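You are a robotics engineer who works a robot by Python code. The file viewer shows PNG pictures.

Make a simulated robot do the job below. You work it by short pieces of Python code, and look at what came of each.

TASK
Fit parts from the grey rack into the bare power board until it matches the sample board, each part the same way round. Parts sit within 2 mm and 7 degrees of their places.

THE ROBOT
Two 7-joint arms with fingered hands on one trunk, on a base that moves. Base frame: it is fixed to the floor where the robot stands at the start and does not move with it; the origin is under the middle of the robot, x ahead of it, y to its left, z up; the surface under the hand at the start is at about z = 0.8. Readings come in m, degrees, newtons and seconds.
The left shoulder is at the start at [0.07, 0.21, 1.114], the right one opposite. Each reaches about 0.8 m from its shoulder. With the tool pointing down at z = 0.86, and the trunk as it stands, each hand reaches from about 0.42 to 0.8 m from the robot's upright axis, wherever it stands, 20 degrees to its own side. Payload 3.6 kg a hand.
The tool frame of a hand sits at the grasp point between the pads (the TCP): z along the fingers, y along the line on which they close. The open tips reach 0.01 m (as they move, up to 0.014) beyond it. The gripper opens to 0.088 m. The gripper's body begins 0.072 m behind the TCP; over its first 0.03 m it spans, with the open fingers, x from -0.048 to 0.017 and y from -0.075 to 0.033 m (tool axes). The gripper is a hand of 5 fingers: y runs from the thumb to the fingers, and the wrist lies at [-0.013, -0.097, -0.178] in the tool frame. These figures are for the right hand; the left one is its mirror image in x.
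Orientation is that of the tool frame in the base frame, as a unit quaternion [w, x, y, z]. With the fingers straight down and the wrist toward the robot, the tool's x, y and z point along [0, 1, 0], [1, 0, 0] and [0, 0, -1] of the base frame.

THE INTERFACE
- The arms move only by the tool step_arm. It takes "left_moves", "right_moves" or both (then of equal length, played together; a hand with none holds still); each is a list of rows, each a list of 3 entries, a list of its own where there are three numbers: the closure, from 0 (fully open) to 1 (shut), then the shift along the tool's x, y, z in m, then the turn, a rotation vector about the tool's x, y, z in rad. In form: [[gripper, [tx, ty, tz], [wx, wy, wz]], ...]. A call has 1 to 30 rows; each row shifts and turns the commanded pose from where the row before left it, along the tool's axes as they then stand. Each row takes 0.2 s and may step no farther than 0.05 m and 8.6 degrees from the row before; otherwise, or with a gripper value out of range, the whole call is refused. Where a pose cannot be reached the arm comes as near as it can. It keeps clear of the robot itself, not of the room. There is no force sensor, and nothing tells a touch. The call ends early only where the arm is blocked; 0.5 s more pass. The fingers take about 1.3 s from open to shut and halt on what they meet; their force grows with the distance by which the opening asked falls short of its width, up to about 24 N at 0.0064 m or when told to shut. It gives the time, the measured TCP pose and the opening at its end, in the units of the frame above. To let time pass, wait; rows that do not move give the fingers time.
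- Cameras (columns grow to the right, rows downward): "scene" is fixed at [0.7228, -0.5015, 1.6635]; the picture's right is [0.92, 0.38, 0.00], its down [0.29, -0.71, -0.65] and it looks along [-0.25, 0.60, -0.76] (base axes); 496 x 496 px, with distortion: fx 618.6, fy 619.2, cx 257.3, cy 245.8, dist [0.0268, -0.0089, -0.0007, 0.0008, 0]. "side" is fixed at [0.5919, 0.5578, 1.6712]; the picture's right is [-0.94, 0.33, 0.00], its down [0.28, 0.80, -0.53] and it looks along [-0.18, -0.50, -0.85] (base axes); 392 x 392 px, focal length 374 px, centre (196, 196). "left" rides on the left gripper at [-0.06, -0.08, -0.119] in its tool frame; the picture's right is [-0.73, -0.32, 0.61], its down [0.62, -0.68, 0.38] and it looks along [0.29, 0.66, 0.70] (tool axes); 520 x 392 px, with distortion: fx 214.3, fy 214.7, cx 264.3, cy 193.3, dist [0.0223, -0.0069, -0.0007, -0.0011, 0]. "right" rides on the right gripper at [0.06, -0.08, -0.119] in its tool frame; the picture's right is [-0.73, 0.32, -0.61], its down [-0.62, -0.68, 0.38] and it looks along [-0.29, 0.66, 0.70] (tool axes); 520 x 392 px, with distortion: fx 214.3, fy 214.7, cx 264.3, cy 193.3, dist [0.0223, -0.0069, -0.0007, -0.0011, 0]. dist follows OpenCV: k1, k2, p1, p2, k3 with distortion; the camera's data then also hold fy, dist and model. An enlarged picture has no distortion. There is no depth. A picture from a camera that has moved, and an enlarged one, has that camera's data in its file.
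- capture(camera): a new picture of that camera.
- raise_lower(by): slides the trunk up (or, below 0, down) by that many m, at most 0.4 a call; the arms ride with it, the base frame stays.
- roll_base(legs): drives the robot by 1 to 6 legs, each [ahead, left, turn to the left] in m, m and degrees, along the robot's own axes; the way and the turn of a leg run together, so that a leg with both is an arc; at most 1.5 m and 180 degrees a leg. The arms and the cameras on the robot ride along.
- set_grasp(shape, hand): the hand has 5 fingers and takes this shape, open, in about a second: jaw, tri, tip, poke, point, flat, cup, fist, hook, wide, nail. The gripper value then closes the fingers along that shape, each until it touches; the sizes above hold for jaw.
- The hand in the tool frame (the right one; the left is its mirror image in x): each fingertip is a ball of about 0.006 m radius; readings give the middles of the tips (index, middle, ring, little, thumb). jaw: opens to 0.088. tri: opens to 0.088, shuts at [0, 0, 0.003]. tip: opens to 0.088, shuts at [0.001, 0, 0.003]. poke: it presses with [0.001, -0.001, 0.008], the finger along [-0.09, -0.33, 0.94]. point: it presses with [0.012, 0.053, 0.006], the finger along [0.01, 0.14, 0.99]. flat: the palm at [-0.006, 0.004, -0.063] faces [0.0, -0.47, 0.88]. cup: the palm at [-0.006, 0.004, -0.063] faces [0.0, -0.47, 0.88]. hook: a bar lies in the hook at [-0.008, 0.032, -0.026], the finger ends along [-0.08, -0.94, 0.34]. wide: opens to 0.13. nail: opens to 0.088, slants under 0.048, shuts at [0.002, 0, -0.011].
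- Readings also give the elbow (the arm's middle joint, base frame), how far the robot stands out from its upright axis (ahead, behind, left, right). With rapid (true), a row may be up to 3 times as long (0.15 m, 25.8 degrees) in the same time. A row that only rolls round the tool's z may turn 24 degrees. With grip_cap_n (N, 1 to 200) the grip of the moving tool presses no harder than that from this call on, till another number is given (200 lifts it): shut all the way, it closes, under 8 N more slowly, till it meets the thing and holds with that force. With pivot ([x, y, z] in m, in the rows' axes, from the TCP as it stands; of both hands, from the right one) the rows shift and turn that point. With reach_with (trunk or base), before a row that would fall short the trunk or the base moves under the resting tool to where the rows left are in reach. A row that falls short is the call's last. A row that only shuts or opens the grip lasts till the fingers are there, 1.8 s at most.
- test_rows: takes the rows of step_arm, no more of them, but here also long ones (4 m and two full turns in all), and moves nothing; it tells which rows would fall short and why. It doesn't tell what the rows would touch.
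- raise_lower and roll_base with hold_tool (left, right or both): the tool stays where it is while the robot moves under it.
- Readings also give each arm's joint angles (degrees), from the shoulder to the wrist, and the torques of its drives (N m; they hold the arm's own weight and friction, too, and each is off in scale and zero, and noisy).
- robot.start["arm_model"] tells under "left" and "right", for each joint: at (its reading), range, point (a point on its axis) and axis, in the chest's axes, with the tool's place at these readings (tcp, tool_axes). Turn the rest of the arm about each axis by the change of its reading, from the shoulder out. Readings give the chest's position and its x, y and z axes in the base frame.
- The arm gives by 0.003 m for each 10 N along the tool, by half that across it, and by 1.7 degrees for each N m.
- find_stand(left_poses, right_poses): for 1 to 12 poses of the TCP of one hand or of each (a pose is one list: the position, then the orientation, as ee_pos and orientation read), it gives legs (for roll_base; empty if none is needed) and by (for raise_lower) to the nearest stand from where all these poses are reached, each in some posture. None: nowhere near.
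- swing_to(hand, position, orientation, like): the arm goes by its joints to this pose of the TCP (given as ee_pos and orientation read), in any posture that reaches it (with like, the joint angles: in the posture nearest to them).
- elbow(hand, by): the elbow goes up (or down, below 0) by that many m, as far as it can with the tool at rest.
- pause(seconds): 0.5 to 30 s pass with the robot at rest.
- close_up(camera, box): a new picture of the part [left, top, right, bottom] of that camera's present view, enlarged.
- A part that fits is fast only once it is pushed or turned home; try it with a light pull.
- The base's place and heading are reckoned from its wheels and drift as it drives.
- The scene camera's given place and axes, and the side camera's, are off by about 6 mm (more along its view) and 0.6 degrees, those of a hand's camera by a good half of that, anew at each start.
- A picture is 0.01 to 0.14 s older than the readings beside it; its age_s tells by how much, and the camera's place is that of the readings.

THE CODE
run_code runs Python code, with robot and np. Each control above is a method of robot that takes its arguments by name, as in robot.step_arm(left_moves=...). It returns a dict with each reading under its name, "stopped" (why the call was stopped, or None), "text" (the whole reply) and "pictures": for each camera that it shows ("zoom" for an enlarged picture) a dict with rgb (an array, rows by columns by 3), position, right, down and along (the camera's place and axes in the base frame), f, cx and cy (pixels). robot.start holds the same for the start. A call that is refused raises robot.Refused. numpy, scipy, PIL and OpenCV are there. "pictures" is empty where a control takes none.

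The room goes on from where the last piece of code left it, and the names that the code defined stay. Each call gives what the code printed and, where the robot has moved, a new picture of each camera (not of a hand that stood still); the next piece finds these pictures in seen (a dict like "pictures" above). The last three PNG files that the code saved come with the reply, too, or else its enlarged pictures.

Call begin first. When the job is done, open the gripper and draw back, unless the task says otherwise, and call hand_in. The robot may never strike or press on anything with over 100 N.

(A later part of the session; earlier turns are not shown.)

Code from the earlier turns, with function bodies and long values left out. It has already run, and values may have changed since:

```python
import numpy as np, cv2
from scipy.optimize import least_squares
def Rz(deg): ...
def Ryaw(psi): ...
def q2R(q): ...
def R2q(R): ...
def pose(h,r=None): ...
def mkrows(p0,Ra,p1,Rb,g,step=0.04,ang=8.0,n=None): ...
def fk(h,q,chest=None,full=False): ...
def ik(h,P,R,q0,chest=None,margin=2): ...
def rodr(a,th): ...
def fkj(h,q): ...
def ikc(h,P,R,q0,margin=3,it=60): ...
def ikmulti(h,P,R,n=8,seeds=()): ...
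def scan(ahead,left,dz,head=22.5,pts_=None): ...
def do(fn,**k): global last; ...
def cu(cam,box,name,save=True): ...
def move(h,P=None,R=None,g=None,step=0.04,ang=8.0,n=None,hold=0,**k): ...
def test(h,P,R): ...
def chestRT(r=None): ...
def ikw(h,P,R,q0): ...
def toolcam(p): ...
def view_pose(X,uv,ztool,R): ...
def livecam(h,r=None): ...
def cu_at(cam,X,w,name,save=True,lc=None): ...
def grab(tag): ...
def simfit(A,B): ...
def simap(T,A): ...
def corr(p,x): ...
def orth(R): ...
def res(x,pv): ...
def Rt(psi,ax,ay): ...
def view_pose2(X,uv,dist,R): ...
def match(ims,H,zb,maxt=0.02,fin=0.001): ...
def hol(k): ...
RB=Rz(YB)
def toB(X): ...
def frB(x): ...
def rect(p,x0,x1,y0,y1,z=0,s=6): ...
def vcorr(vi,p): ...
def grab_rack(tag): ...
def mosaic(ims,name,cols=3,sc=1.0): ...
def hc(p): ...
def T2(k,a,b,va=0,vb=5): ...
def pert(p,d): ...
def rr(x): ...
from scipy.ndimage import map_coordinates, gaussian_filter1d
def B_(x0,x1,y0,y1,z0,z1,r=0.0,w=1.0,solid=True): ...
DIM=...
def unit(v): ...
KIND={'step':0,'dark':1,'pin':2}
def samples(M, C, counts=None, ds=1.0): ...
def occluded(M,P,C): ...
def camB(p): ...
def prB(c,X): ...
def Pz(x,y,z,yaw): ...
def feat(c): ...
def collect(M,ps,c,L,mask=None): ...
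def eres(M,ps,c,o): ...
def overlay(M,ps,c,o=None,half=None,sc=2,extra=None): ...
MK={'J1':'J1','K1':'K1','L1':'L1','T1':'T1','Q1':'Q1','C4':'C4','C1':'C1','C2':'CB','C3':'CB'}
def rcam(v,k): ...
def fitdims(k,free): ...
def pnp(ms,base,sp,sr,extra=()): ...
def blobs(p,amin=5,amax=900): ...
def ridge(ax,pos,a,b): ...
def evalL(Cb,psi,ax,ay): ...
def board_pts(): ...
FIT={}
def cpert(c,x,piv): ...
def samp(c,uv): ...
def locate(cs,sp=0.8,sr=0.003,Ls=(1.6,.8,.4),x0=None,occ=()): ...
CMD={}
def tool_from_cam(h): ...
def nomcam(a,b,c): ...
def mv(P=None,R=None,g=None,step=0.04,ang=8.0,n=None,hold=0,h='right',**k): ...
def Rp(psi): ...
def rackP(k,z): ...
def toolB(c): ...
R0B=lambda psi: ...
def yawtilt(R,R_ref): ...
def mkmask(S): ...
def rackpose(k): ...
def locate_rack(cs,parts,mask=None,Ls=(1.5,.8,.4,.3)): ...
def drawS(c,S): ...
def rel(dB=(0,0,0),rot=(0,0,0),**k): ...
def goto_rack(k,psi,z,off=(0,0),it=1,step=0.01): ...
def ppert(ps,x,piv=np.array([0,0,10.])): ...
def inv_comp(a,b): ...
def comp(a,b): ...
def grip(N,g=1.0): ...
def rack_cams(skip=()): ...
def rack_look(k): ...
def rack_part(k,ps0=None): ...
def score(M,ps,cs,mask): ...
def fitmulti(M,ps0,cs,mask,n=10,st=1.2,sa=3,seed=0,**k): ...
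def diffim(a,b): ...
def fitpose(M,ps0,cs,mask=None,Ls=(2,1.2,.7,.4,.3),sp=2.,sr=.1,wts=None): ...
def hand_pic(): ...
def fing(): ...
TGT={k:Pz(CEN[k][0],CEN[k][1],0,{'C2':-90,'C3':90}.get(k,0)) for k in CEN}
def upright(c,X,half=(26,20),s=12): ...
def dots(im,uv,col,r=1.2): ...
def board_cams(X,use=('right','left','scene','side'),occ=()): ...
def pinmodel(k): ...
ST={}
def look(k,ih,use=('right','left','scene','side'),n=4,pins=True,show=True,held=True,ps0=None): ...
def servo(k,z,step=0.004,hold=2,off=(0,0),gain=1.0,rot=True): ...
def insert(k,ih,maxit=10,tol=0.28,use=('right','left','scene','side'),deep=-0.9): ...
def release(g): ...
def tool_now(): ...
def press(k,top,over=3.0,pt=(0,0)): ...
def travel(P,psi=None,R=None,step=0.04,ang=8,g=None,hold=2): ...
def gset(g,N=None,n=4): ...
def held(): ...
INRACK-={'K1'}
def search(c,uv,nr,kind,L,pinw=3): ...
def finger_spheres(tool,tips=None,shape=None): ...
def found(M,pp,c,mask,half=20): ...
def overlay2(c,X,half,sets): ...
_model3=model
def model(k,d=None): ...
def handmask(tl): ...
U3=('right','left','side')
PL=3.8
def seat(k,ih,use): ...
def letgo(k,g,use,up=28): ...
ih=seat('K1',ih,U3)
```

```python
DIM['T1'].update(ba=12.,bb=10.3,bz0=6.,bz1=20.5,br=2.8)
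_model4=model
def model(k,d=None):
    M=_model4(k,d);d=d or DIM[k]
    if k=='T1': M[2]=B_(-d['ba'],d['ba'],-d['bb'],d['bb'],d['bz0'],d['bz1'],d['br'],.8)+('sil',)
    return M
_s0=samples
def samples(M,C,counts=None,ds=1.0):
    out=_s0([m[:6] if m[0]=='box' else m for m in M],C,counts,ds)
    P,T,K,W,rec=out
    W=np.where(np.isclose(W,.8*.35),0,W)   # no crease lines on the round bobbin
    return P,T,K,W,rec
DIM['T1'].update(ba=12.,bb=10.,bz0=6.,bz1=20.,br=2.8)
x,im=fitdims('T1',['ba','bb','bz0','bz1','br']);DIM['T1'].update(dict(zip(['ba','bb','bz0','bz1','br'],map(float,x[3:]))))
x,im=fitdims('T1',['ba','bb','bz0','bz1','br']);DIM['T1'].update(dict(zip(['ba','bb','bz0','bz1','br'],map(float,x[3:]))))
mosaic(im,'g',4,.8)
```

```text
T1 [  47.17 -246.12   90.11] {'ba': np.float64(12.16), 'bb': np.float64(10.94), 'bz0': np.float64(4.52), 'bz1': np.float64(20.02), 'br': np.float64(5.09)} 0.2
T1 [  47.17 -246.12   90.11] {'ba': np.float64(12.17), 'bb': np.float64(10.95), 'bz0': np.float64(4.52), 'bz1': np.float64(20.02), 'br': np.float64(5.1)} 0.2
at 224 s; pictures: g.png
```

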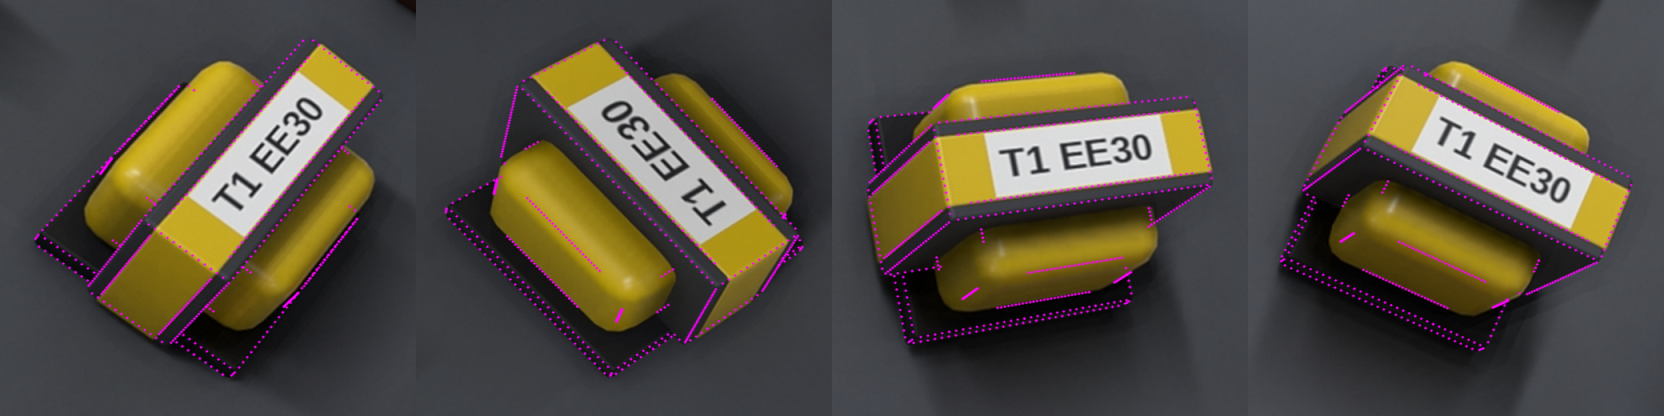

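```python
def over_board(psi,z=75):
    P0,R_=CMD['right'];b=toB(P0)
    if b[2]<z: mv(frB([b[0],b[1],z]),step=0.02)
    return travel(frB([b[0],b[1],max(z,b[2])]),psi,hold=0)
def pick(k,psi,z,opening,ask,off=(0,0),top=None):
    top=top or DIM[MK[k]].get('h',23)
    print(travel(rackP(k,85)+RB@np.r_[off,0]/1000,psi,g=1-opening/88,hold=1));mv(rackP(k,top+25)+RB@np.r_[off,0]/1000,hold=2)
    goto_rack(k,psi,top+13,off);goto_rack(k,psi,z,off,it=3,step=0.006);print(fing())
    ih,im0,c0=rack_part(k);gset(1-ask/88,200,n=8)
    ih,im1,c1=rack_part(k)
    rel((0,0,3),step=0.001,hold=3);ih,im2,c2=rack_part(k,ih);print(fing())
    mosaic([im0,im1,im2],'g',3);return ih
over_board(0)
ih=pick('T1',90,16.5,34,22)
```

```text
[-0.03  0.24 -0.73 -0.34  0.07 -0.04]
at [-0.06 -0.46 38.28] [-0.18  0.17 -0.02] 0.18
at [-0.48  0.07 16.17] [ 0.34 -0.23  0.  ] 0.19
at [-1.43 -0.01 16.88] [ 0.19 -0.43 -0.24] 0.02
at [ 1.7   0.28 16.33] [-0.11  0.39  0.02] 0.2
(0.0324, [0.2, 22.8, 2.8], [-8.5, -3.0, -39.9], [0.3, -23.6, 2.7])
tool [ 1.69  0.31 16.39] part [-0.58 -0.99  0.16] [-2.49  1.15  0.49] inhand [ 2.17 -1.28 16.25] [('right', 163, 201, 0.24)]
g 0.75 ask 22.0 (0.0232, [0.3, 16.9, 3.2], [-7.4, -3.4, -39.1], [-0.6, -17.7, 2.1]) 237.7
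tool [ 1.64  0.15 16.44] part [-0.56 -1.05  0.31] [-2.05  1.05 -0.39] inhand [ 2.11 -1.16 16.15] [('right', 150, 175, 0.3)]
tool [ 1.71  0.79 18.72] part [-1.39 -2.29  1.91] [-8.11  4.34 -0.51] inhand [ 3.   -3.04 16.84] [('right', 89, 124, 0.42)]
(0.0232, [0.3, 16.9, 3.2], [-7.4, -3.4, -39.1], [-0.6, -17.7, 2.1])
at 239 s; pictures: scene, right, side, g.png
```

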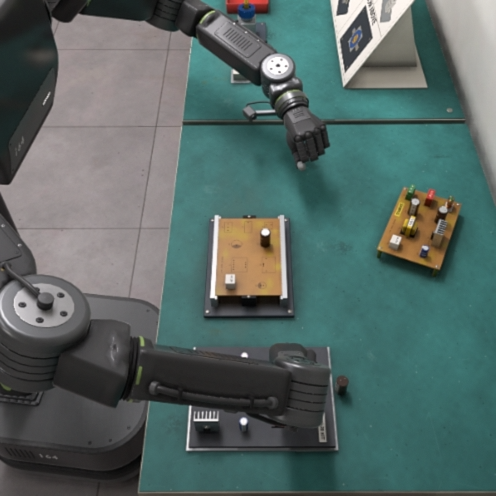

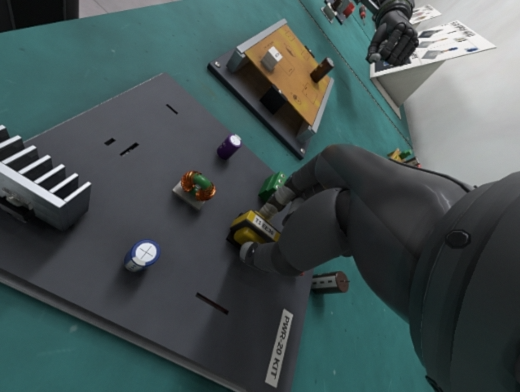

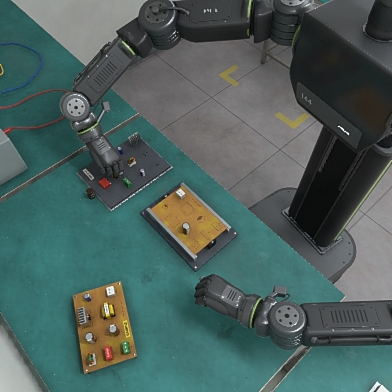

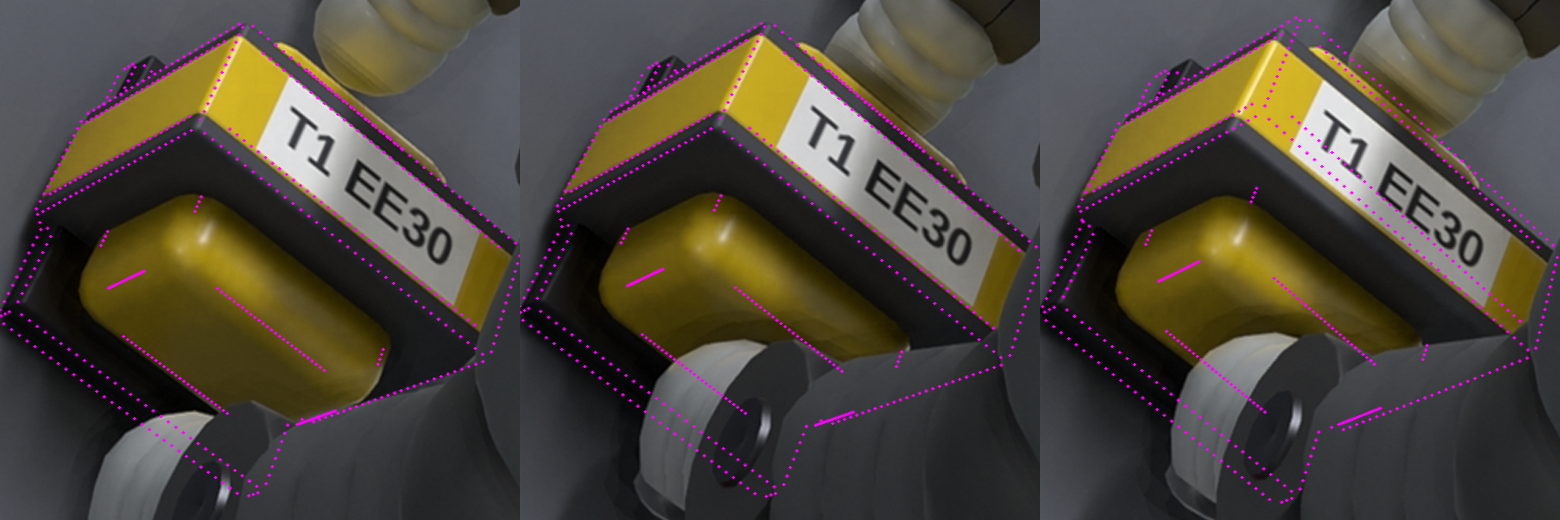

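```python
rel((0,0,-2.8),step=0.001,hold=2);release(1-34/88)
CUE={10:(1,1,1),11:(.5,.55,-.65),12:(-1,-1,-1),13:(0,.1,1),14:(.6,-.7,-.4),15:(-.7,.65,-.2),16:(-.6,-.25,.75),17:(1,.8,0)}
CUE={k:unit(np.array(v,float)) for k,v in CUE.items()}
def B_(x0,x1,y0,y1,z0,z1,r=0.0,w=1.0,solid=True,cue=0,cw=.35): return ('box',np.array([x0,y0,z0],float),np.array([x1,y1,z1],float),r,w,solid,cue,cw)
def samples(M,C,counts=None,ds=1.0):
    Ps=[];Ts=[];Ks=[];Ws=[];rec=[] if counts is None else None;it=iter(counts) if counts is not None else None
    def fz(v):
        if rec is not None: rec.append(v);return v
        return next(it)
    def add(P,T,k,w,ins=None):
        T=np.broadcast_to(T,P.shape)
        if ins is not None: T=T*np.where((np.cross(C-P,T)*ins).sum(1)>=0,1,-1)[:,None]
        Ps.append(P);Ts.append(T);Ks.append(np.full(len(P),k));Ws.append(np.broadcast_to(w,len(P)))
    I=np.eye(3)
    for m in M:
        if m[0]=='box':
            _,lo,hi,r,w,_s,cue,cw=m
            if w==0: continue
            for ax in range(3):
                i,j=[a for a in range(3) if a!=ax];mg=min(r+.5,(hi[ax]-lo[ax])*.35);fs=max(.35,np.linalg.norm(np.cross(I[ax],unit(C))))
                n=fz(max(2,int((hi[ax]-lo[ax]-2*mg+1)*fs*1.2/ds)));t=np.linspace(lo[ax]+mg,hi[ax]-mg,n)
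                for si in(-1,1):
                    for sj in(-1,1):
                        e=np.zeros((n,3));e[:,ax]=t;e[:,i]=hi[i]-r if si>0 else lo[i]+r;e[:,j]=hi[j]-r if sj>0 else lo[j]+r
                        v=C-e[n//2];f=fz((bool(si*v[i]>0),bool(sj*v[j]>0)));no=(si*I[i]+sj*I[j])/2**.5
                        if not any(f): continue
                        if all(f):
                            if cw>0: add(e+r*no,I[ax],0,w*cw)
                        else:
                            nn=unit(np.cross(I[ax],v));nn*=np.sign(nn@no);add(e+r*nn,I[ax],cue,w,-nn)
        elif m[0]=='circ':
            _,c,R,w,cue=m
            if not fz(bool(unit(C-c)[2]>.3)): continue
            a=np.linspace(0,2*np.pi,fz(int(2*np.pi*R/ds)),endpoint=False);u=np.stack([np.cos(a),np.sin(a),0*a],1)
            add(c+R*u,np.cross(I[2],u),cue,w,-u)
        elif m[0]=='seg':
            _,a,b,k,w,nrm=m[:6];ins=m[6] if len(m)>6 else None
            if nrm is not None and not fz(bool(unit(C-a)@nrm>0.22)): continue
            n=fz(max(3,int(np.linalg.norm(b-a)/(ds if k!='pin' else ds/2))));t=np.linspace(.08,.92,n)[:,None];add(a+(b-a)*t,unit(b-a),KIND.get(k,k),w,ins)
        elif m[0]=='cyl':
            _,R,z0,z1,r,w,cue=m;ph=np.arctan2(C[1],C[0]);D=np.hypot(C[0],C[1]);da=np.arccos(min(.99,R/D))
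            n=fz(int((z1-z0)/ds));t=np.linspace(z0+r+1,z1-r-1,n)
            for sg in(-1,1):
                u=np.array([np.cos(ph+sg*da),np.sin(ph+sg*da),0]);add(R*u+t[:,None]*I[2],I[2],cue,w,-u)
            for zz,up in((z0+r,-1),(z1-r,1)):
                near=fz(bool((C[2]-zz)*up<0))
                n=fz(int(np.pi*R/ds));a=ph+(np.linspace(-da+.1,da-.1,n) if near else np.linspace(da+.1,2*np.pi-da-.1,n))
                u=np.stack([np.cos(a),np.sin(a),0*a],1);e=(R-r)*u+[0,0,zz];T=np.cross(I[2],u);nn=unit(np.cross(T,C-e));nn*=np.sign((nn*(u+[0,0,up])).sum(1))[:,None]
                add(e+r*nn,T,0,w,-nn)
    return np.vstack(Ps),np.vstack(Ts),np.concatenate(Ks),np.concatenate(Ws),rec
def search(c,uv,nr,kind,L,pinw=3):
    F=feat(c);pxmm=pinw/0.7;ex=6+np.ceil(1.2*pxmm);s=np.arange(-L-ex,L+ex+.01,.5);tg=np.stack([-nr[:,1],nr[:,0]],1);prof=0
    for o in(-2,-1,0,1,2):
        q=(uv[:,None]+s[None,:,None]*nr[:,None]+o*tg[:,None]-.5).astype(np.float32)
        prof=prof+cv2.remap(F,q[...,0],q[...,1],cv2.INTER_LINEAR,borderMode=cv2.BORDER_REPLICATE)/5
    d1=gaussian_filter1d(prof,1.6,axis=1,order=1)*2;g=np.linalg.norm(d1,axis=2)
    for k in set(kind.tolist()):
        i=kind==k
        if k==1: g[i]=gaussian_filter1d(prof[i].mean(2),2.2,axis=1,order=2)*8
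        elif k==2:
            d=d1[i];n=max(1,int(round(0.4*pxmm*2)));a=np.roll(d,n,1);b=np.roll(d,-n,1);g[i]=gaussian_filter1d(np.sqrt(np.clip(-(a*b).sum(2),0,None)),1,axis=1)*1.5
        elif k>=10: g[i]=d1[i]@CUE[k]
    pk=np.zeros_like(g,bool);pk[:,1:-1]=(g[:,1:-1]>=g[:,2:])&(g[:,1:-1]>g[:,:-2]);pk&=np.abs(s)<=L
    sc=np.where(pk,np.clip(g,0,1.2)**.75*np.exp(-.5*(s/(L*.7))**2),0);j=np.clip(sc.argmax(1),1,len(s)-2);i=np.arange(len(uv))
    a,b,cc=g[i,j-1],g[i,j],g[i,j+1];off=s[j]+.5*np.clip(.5*(a-cc)/np.minimum(a-2*b+cc,-1e-9),-1,1)
    return off,np.where(sc.max(1)>0,np.clip((b-0.07)/0.3,0,1),0)
DIM['T1'].update(la=9.)
A3=lambda *a:np.array(a,float)
def model(k,d=None):
    d=d or DIM[k];g=lambda *n:[d[i] for i in n];Z0=.45;up=A3(0,0,1)
    if k=='C1': a,b,h,r=g('a','b','h','r');return [B_(-a,a,-b,b,Z0,h,r,cue=14,cw=.2)]
    if k=='K1': a,b,h,r=g('a','b','h','r');return [B_(-a,a,-b,b,Z0,h,r,cw=.25)]
    if k=='J1':
        a,b,h1,a2,h,rs=g('a','b','h1','a2','h','rs')
        return [B_(-a,a,-b,b,Z0,h1,.4,cue=15,cw=.15),B_(-a2,a2,-b-.01,b+.01,h1-.6,h,.4,cue=15,cw=.2)]+[('circ',A3(0,y,h),rs,1.0,0) for y in(-7.62,0,7.62)]
    if k=='T1':
        a,b,h0,ca,cb,z0,h,ta,la=g('a','b','h0','ca','cb','z0','h','ta','la')
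        return [B_(-a,a,-b,b,Z0,h0,.3,.6,cue=12,cw=0),B_(-ca,ca,-cb,cb,z0,h-.1,.3,.5,cue=12,cw=0),B_(-d['ba'],d['ba'],-d['bb'],d['bb'],d['bz0'],d['bz1'],d['br'],.7,cue=11,cw=0)]+\
          [('seg',A3(s*ta,-cb,h),A3(s*ta,cb,h),17,1.,up,A3(-s,0,0)) for s in(-1,1)]+[('seg',A3(-3,s*la,h),A3(3,s*la,h),13,1.5,up,A3(0,-s,0)) for s in(-1,1)]+\
          [('seg',A3(s*ta,t*(cb+.1),z0),A3(s*ta,t*(cb+.1),h),17,1.,A3(0,t,0),A3(-s,0,0)) for s in(-1,1) for t in(-1,1)]+\
          [('seg',A3(-ta,t*(cb+.1),z0),A3(ta,t*(cb+.1),z0),11,1.,A3(0,t,0),up) for t in(-1,1)]
    if k=='L1':
        a,b,h0=g('a','b','h0');return [B_(-a,a,-b,b,Z0,h0,.4,cw=.3),B_(-4.8,4.8,-11.5,11.5,4.5,21,2,0)]
    if k=='Q1':
        x0,x1,x2,b,h,t=g('x0','x1','x2','b','h','t')
        return [B_(x0,x1,-b,b,Z0,h,.2),B_(x0-4.6,x0,-5,5,3,19,0,0)]+[B_(x1-.3,x2,y-t,y+t,Z0,h,.2,.6) for y in np.linspace(-b+t,b-t,7)]
    if k in('CB','C4'):
        R,h,rd=g('R','h','rd');L=rd*.85
        M=[('cyl',R,0,h,.7,.9,16 if k=='C4' else 0),('circ',A3(0,0,h),rd,1.3,10),('seg',A3(-L,0,h),A3(L,0,h),'dark',1.5,up),('seg',A3(0,-L,h),A3(0,L,h),'dark',1.5,up)]
        for sg in(-1,1):
            a=np.radians(180+sg*d['al']);u=A3(np.cos(a),np.sin(a),0);M.append(('seg',u*(R+.05)+[0,0,1],u*(R+.05)+[0,0,h-1.5],10,1.2,u,A3(0,sg,0)))
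        return M
fr=['la','ta','z0','cb','h'];x,im=fitdims('T1',fr);DIM['T1'].update(dict(zip(fr,map(float,x[3:]))))
cs,t,R,x,q=rack_look('T1');print(t-rackpose('T1')[0],yawtilt(R,Ryaw(90)),x,q)
ih,im0,c0=rack_part('T1');mosaic(im[:2]+[im0],'g',3)
```

```text
(0.0337, [-0.2, 22.6, 3.8], [-7.4, -3.4, -39.1], [0.3, -23.2, 2.4])
T1 [  47.24 -246.11   90.1 ] {'la': np.float64(10.06), 'ta': np.float64(3.73), 'z0': np.float64(2.03), 'cb': np.float64(14.83), 'h': np.float64(25.02)} 0.16
[ 2.022  -0.0164 15.6951] [ 0.0771  0.5867 -0.0288] [ 0.6233 -1.5685  0.9072  0.0058  0.0042 -0.0012] 0.33
tool [ 1.94  0.17 15.97] part [-0.04  0.28  0.46] [ 0.55  0.18 -0.69] inhand [ 1.89  0.12 15.52] [('right', 160, 176, 0.34)]
at 241 s; pictures: scene, right, side, g.png
```

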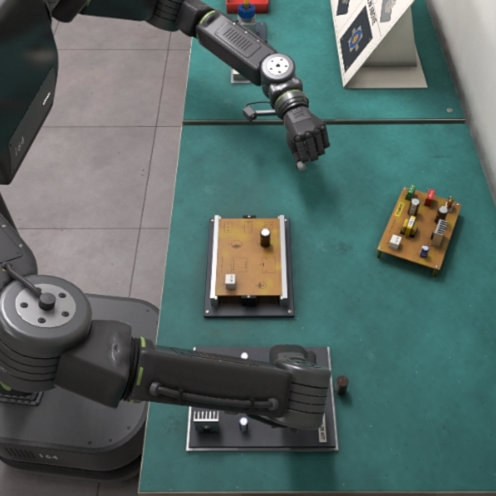

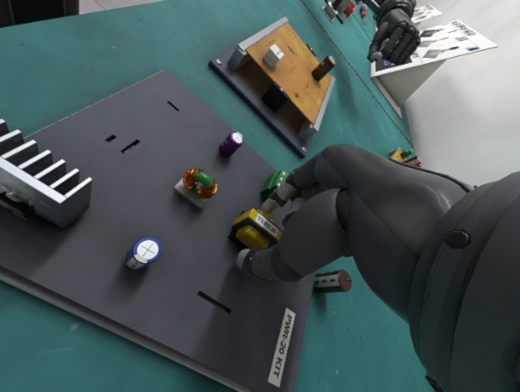

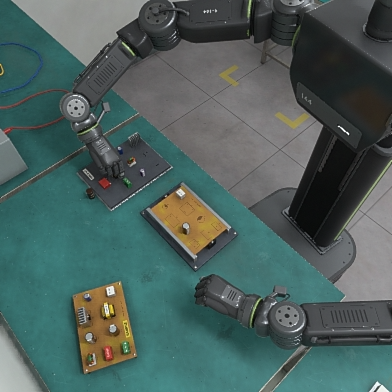

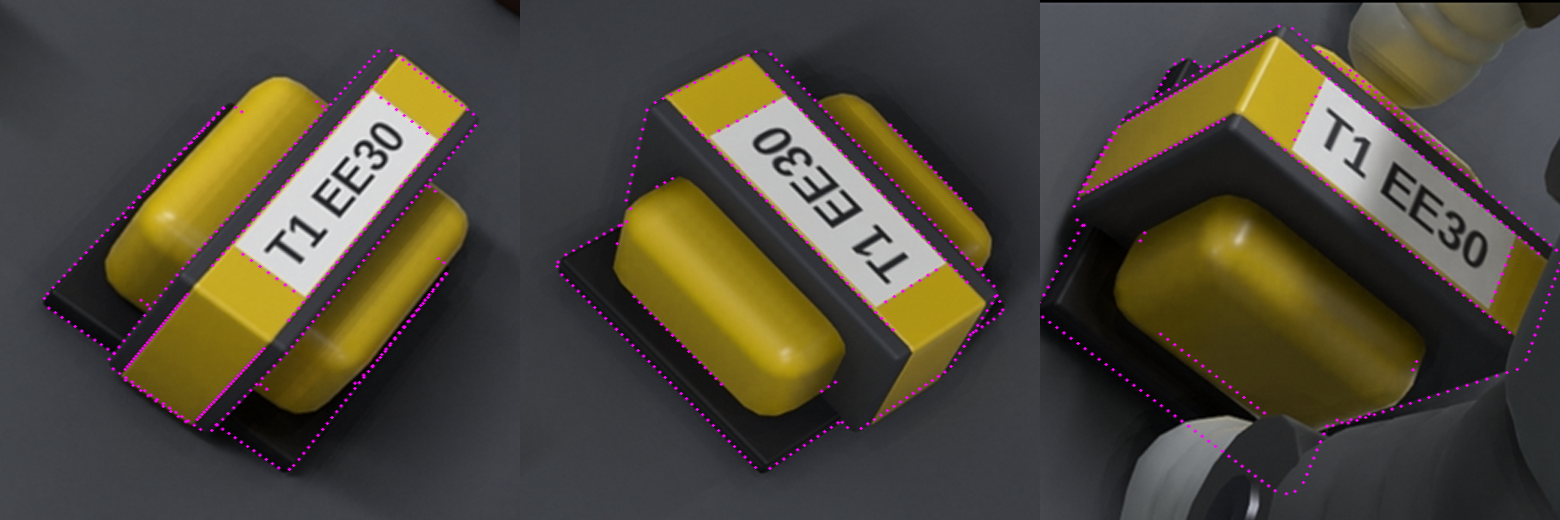

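```python
def locate_rack(cs,parts,mask=None,Ls=(2.2,1.3,.8,.4,.3)):
    x=np.zeros(6)
    for c in cs: feat(c)
    for L in Ls:
        os=[]
        for c in cs:
            for k in parts:
                q=cpert(c,x,0);t=rackpose(k)[0]
                if ((t-q['C'])@q['R'])[2]<30: continue
                u=prB(q,t[None]+[0,0,10])[0]
                if not(-60<u[0]<580 and -60<u[1]<450): continue
                M=model(MK[k]);o=collect(M,rackpose(k),q,L,mask)
                if o: 
                    t,R=rackpose(k);o['X']=samples(M,R.T@(q['C']-t),o['rec'])[0][o['idx']]@R.T+t;o['fs']=max(.7,L*o['pxmm']*.3);os.append((c,o))
        def f(x): return np.r_[np.concatenate([((prB(cpert(c,x,0),o['X'])-o['tgt'])*o['nr']).sum(1)*o['w']/o['fs'] for c,o in os]),x[:3]/.8,x[3:]/.002]
        s=least_squares(f,x,loss='soft_l1' if L>2 else 'cauchy',x_scale=[1,1,1,.005,.005,.005],max_nfev=12);x=s.x
    r=s.fun[:-6];w=np.concatenate([o['w'] for c,o in os])>.25
    return [cpert(c,x,0) for c in cs],x,(int((np.abs(r[w])<1).sum()),int(w.sum()))
def goto_rack(k,psi,z,off=(0,0),it=1,step=0.01,tol=.5):
    tgt=rackpose(k)[0]+[off[0],off[1],z]
    cs,t,R,x,q=rack_look(k)
    for i in range(it):
        rot=-yawtilt(R,Ryaw(psi));rot=rot*(np.abs(rot)>.7)
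        rel((tgt-t)*(1 if i==0 else .8),rot,step=step,hold=2)
        cs,t,R,x,q=rack_look(k);print('at',(t-rackpose(k)[0]).round(2),yawtilt(R,Ryaw(psi)).round(2),q)
        if np.abs((t-tgt)*[1,1,.6]).max()<tol: break
    return cs,t,R
goto_rack('T1',90,17,it=4,step=0.004)
ih,im0,c0=rack_part('T1');gset(1-22/88,200,n=8)
ih,im1,c1=rack_part('T1')
rel((0,0,3),step=0.001,hold=3);ih,im2,c2=rack_part('T1',ih);print(fing())
mosaic([im1,im2,diffim(c1['rgb'],c2['rgb'])],'g',3)
```

```text
at [ 0.17 -0.67 16.88] [ 0.07  0.6  -0.04] (509, 686)
at [-0.55  0.15 17.13] [ 0.09  0.6  -0.03] (489, 658)
at [-0.3   0.14 17.33] [ 0.1   0.58 -0.03] (489, 662)
tool [-0.42  0.36 17.57] part [-0.11  0.22  0.54] [ 0.53  0.19 -0.71] inhand [-0.41 -0.14 17.03] [('right', 150, 168, 0.32)]
g 0.75 ask 22.0 (0.0225, [0.4, 16.1, 2.7], [-6.7, -2.6, -40.8], [0.1, -17.2, 2.2]) 246.2
tool [-0.47  0.38 17.44] part [ 0.05 -0.08  0.46] [ 1.01  0.18 -0.55] inhand [-0.63 -0.45 16.97] [('right', 130, 145, 0.35)]
tool [-0.94  1.04 20.28] part [-0.81  0.06  2.87] [ 0.91  1.72 -0.31] inhand [-0.22 -0.98 17.41] [('right', 121, 138, 0.35)]
(0.0193, [-0.2, 15.8, 4.2], [-7.7, -4.4, -41.2], [0.5, -17.9, 3.5])
at 248 s; pictures: scene, right, side, g.png
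```

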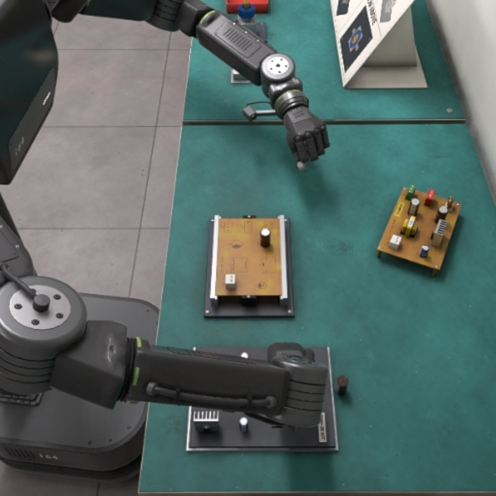

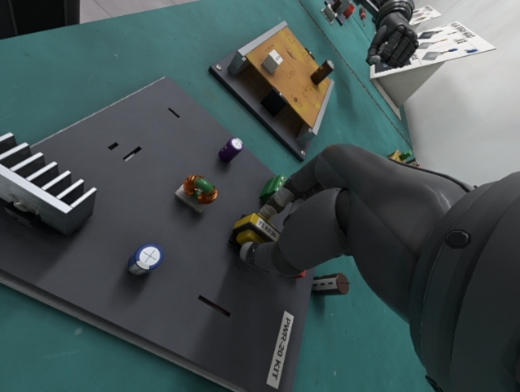

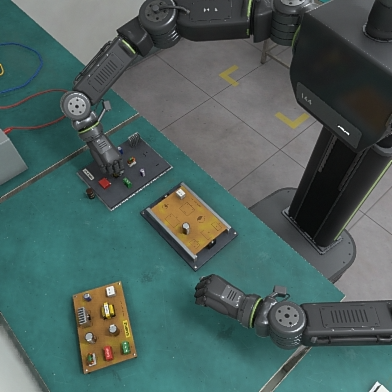

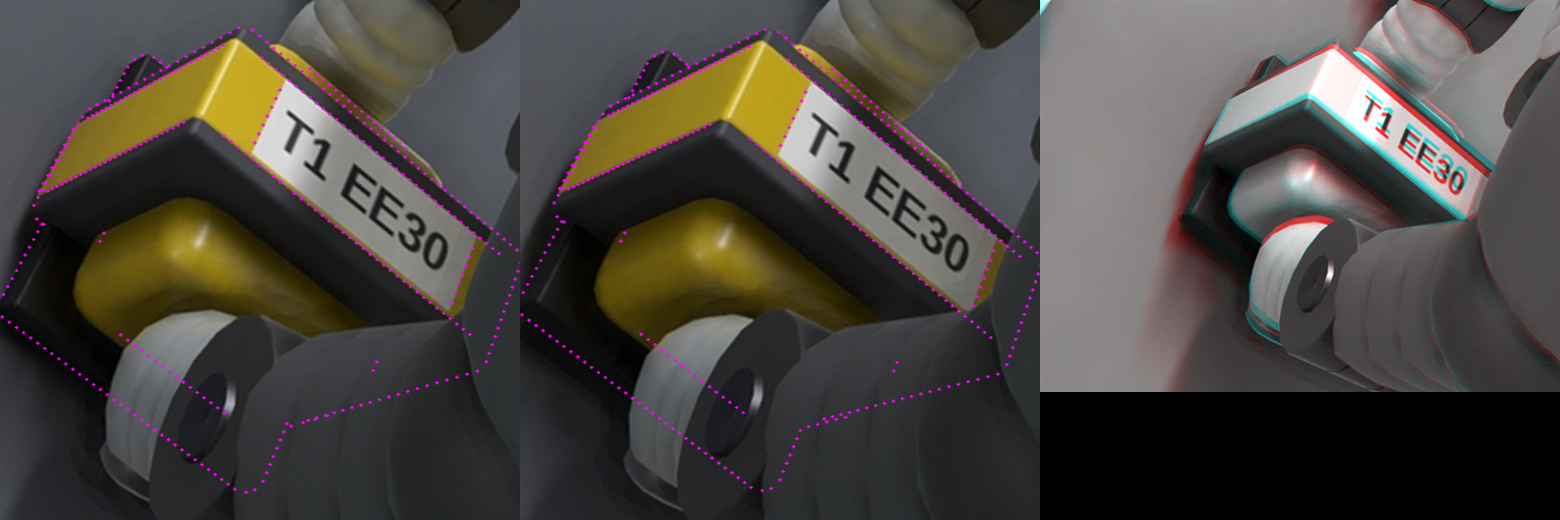

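```python
rel((0,0,4),step=0.002,hold=1);do('pause',seconds=4);ih,im3,c3=rack_part('T1',ih);print(fing());held()
rel((0,0,41),step=0.007);print(fing());held()
P=frB([-14,-18,17+26]);P0,R_=CMD['right']
print(travel((P0+P)/2,45,step=0.012,ang=5,hold=0),fing());held()
print(travel(P,0,step=0.012,ang=5,hold=0),fing());held()
rel((0,0,-13),step=0.005,hold=2)
INRACK-={'T1'};ST['cur']='T1'
ih=look('T1',ih,n=6);print(ih[0])
```

```text
tool [-0.53  0.09 24.91] part [-0.57 -1.26  7.36] [-1.1   2.34 -0.81] inhand [-0.14 -0.92 17.58] [('right', 128, 145, 0.35)]
(0.0186, [-0.2, 15.8, 4.2], [-7.7, -3.4, -40.2], [0.5, -17.9, 3.5])
(0.0186, [-0.2, 15.8, 4.2], [-7.7, -3.4, -40.2], [0.5, -17.9, 3.5])
[-0.04  0.3  -1.33 -0.1   0.06 -0.12] (0.0186, [-0.2, 15.8, 4.2], [-7.7, -3.4, -40.2], [0.5, -17.9, 3.5])
[ 0.56  0.5  -2.33 -0.51 -0.06  0.11] (0.0186, [-0.2, 15.8, 4.2], [-7.7, -3.4, -40.2], [0.5, -17.9, 3.5])
T1 pos [ 1.48  1.54 10.14] rot [ 7.51  0.61 -0.59] tips [1.45 2.06 6.4 ] max 2.22 gap 0.0186 t 260.9
    [('right', 137, 146, 0.41), ('left', 104, 140, 0.46), ('scene', 119, 132, 0.47), ('side', 150, 177, 0.37)] [390, 390, 390, 388, 386, 237] {'right': ((475, 0.04), [1.1, -0.6, 1.3]), 'left': ((460, 0.05), [-0.4, -0.4, -0.4])}
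[ 1.1867 -0.5655 19.2842]
at 261 s; pictures: scene, right, side, g.png
```

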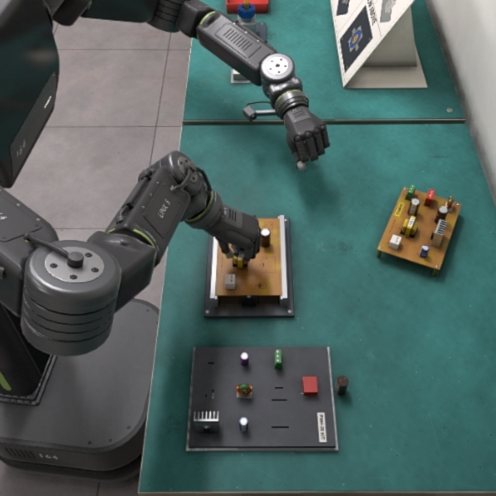

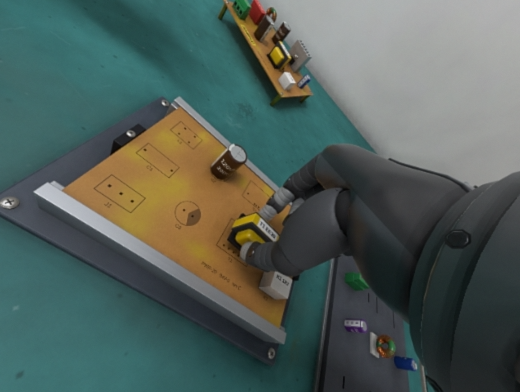

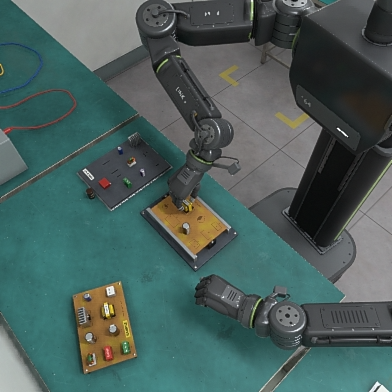

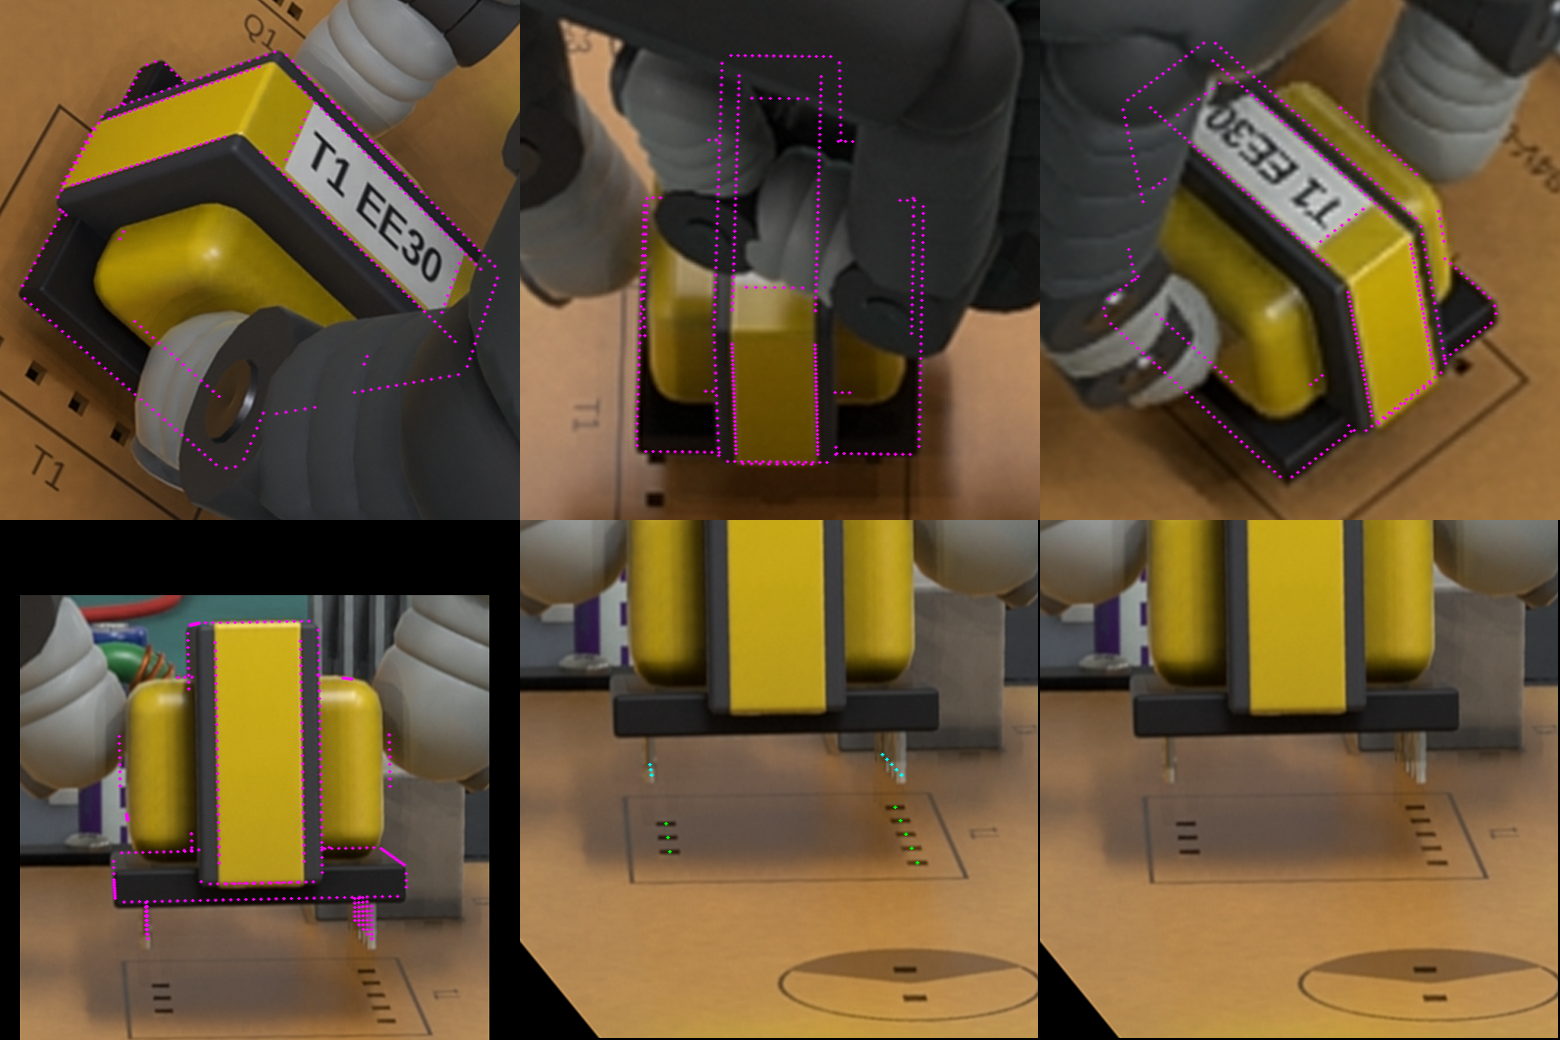

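```python
_model5=model
def model(k,d=None):
    M=_model5(k,d)
    if k=='T1': M[0][1][2]=0.0
    return M
PL=4.25
ih=look('T1',ih,n=2,show=False)
servo('T1',PL+2.5);ih=look('T1',ih,n=5);print(ih[0])
```

```text
T1 pos [ 1.5   1.46 10.16] rot [ 7.26  0.55 -0.63] tips [1.46 2.02 5.97] max 2.18 gap 0.0186 t 260.9
T1 pos [0.13 0.51 6.86] rot [ 1.96  0.29 -0.28] tips [0.11 0.67 2.63] max 0.71 gap 0.0186 t 262.6
    [('right', 113, 145, 0.48), ('left', 123, 156, 0.45), ('scene', 153, 168, 0.3), ('side', 117, 130, 0.44)] [376, 376, 374, 374, 374] {'right': ((479, 0.04), [-0.1, -0.4, 0.2]), 'left': ((446, 0.05), [0.3, -1.2, -1.2])}
[ 1.7212 -0.6523 19.2572]
at 263 s; pictures: scene, right, side, g.png
```

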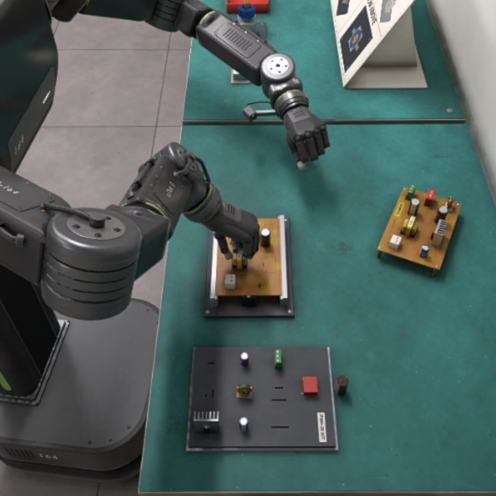

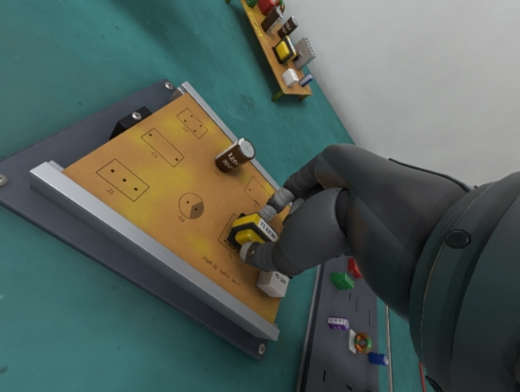

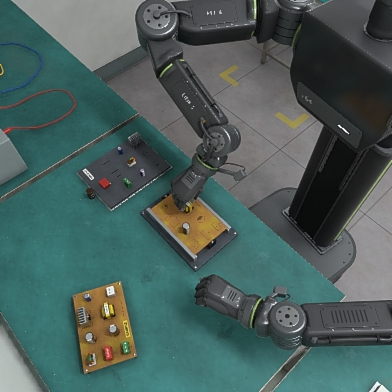

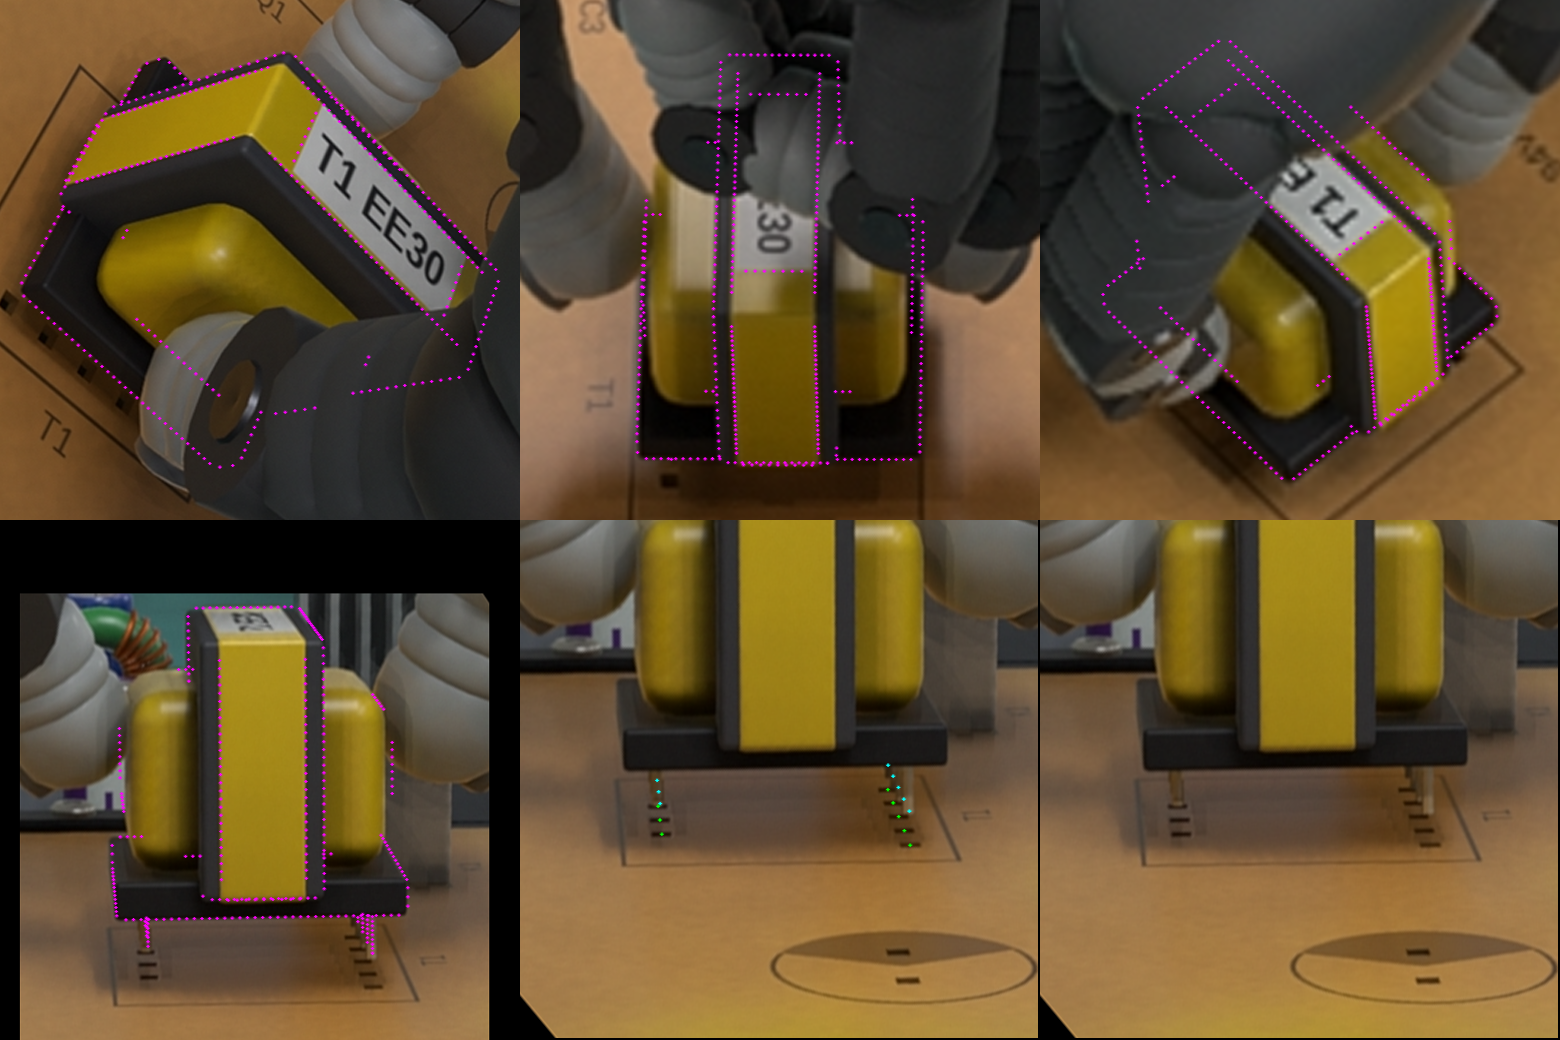

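```python
PL=4.4
servo('T1',PL+1.2,hold=1);ih=look('T1',ih,n=2,show=False)
ih,ok=insert('T1',ih,maxit=12);ih=look('T1',ih,n=2)
```

```text
T1 pos [-0.34 -0.25  5.71] rot [ 0.6  -0.25  0.07] tips [-0.32 -0.2   1.3 ] max 0.33 gap 0.0186 t 263.5
lat T1 pos [-0.45 -0.32  5.38] rot [ 1.18  0.04 -0.12] tips [-0.45 -0.22  0.98] max 0.48 gap 0.0186 t 264.3
lat T1 pos [-0.26 -0.01  5.42] rot [ 1.25  0.01 -0.07] tips [-0.26  0.09  1.02] max 0.27 gap 0.0186 t 264.8
down T1 pos [ 0.51 -0.34  4.1 ] rot [ 0.79  0.94 -0.31] tips [ 0.43 -0.27 -0.26] max 0.49 gap 0.0186 t 265.4
down T1 pos [-0.03  0.15  3.09] rot [ 1.99  0.52 -0.01] tips [-0.07  0.3  -1.29] max 0.31 gap 0.0186 t 266.0
down T1 pos [ 0.15 -0.19  2.21] rot [ 2.36  0.68 -0.11] tips [ 0.1  -0.01 -2.16] max 0.12 gap 0.0186 t 266.5
entered
T1 pos [ 0.15 -0.2   2.21] rot [ 2.35  0.68 -0.11] tips [ 0.1  -0.01 -2.16] max 0.12 gap 0.0186 t 266.5
    [('right', 129, 145, 0.44), ('left', 127, 160, 0.45), ('scene', 161, 178, 0.24), ('side', 108, 116, 0.43)] [388, 388] {'right': ((441, 0.04), [-0.7, -0.2, 0.6]), 'left': ((404, 0.08), [0.3, -1.1, -1.0])}
at 267 s; pictures: scene, right, side, g.png
```

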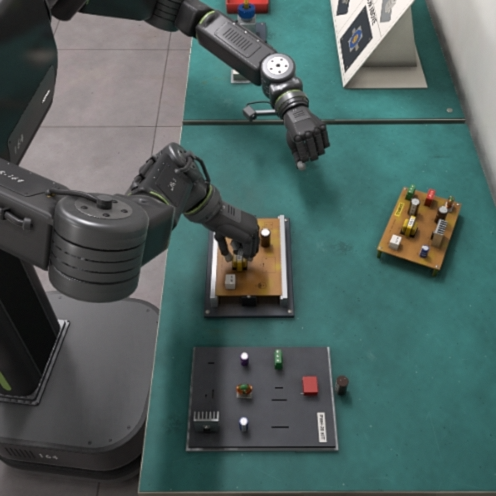

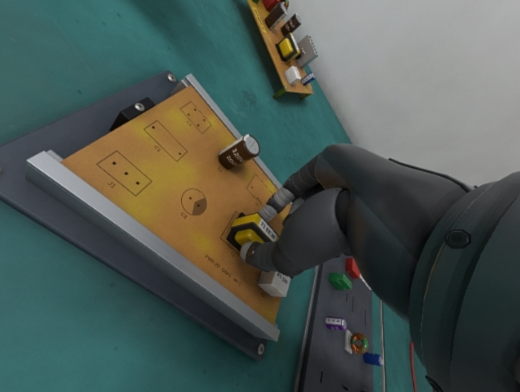

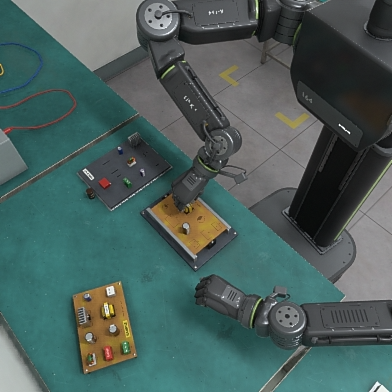

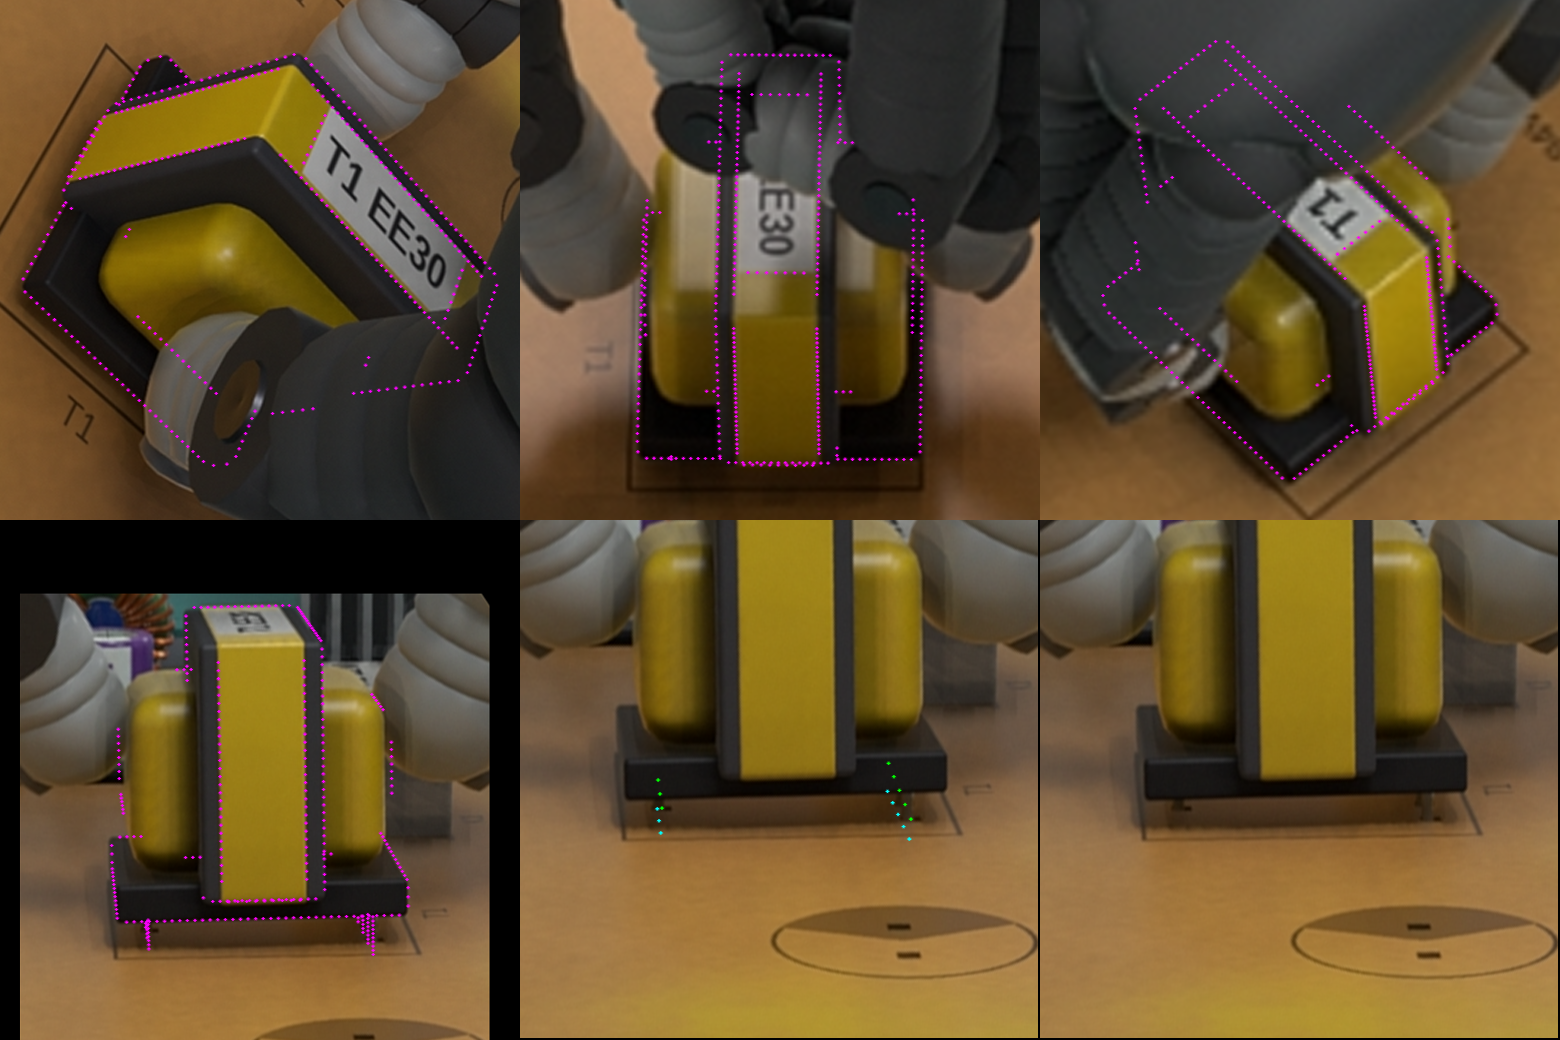

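```python
U4=('right','left','scene','side')
ih=seat('T1',ih,U4)
if ST['pp'][0][2]<1.0: letgo('T1',1-35/88,U4)
```

```text
T1 pos [ 0.32 -0.24 -0.01] rot [ 0.27 -0.07 -0.14] tips [ 0.33 -0.22 -4.41] max 0.35 gap 0.0186 t 267.5
(0.0317, [0.0, 22.8, 4.1], [-6.7, -3.5, -39.6], [0.0, -24.0, 2.5])
T1 pos [ 0.35 -0.26  0.04] rot [ 0.22 -0.06 -0.06] tips [ 0.35 -0.24 -4.36] max 0.36 gap 0.0317 t 269.8
T1 pos [ 0.36 -0.32  0.04] rot [ 0.16 -0.08 -0.03] tips [ 0.36 -0.31 -4.36] max 0.37 gap 0.0317 t 271.2
    [('right', 222, 234, 0.25), ('left', 141, 160, 0.26), ('scene', 233, 260, 0.24), ('side', 197, 211, 0.3)] [579, 579, 579] {'right': ((517, 0.05), [0.1, 0.9, 1.3]), 'left': ((366, 0.05), [0.6, -0.6, -1.2])}
at 271 s; pictures: scene, right, side, g.png
```

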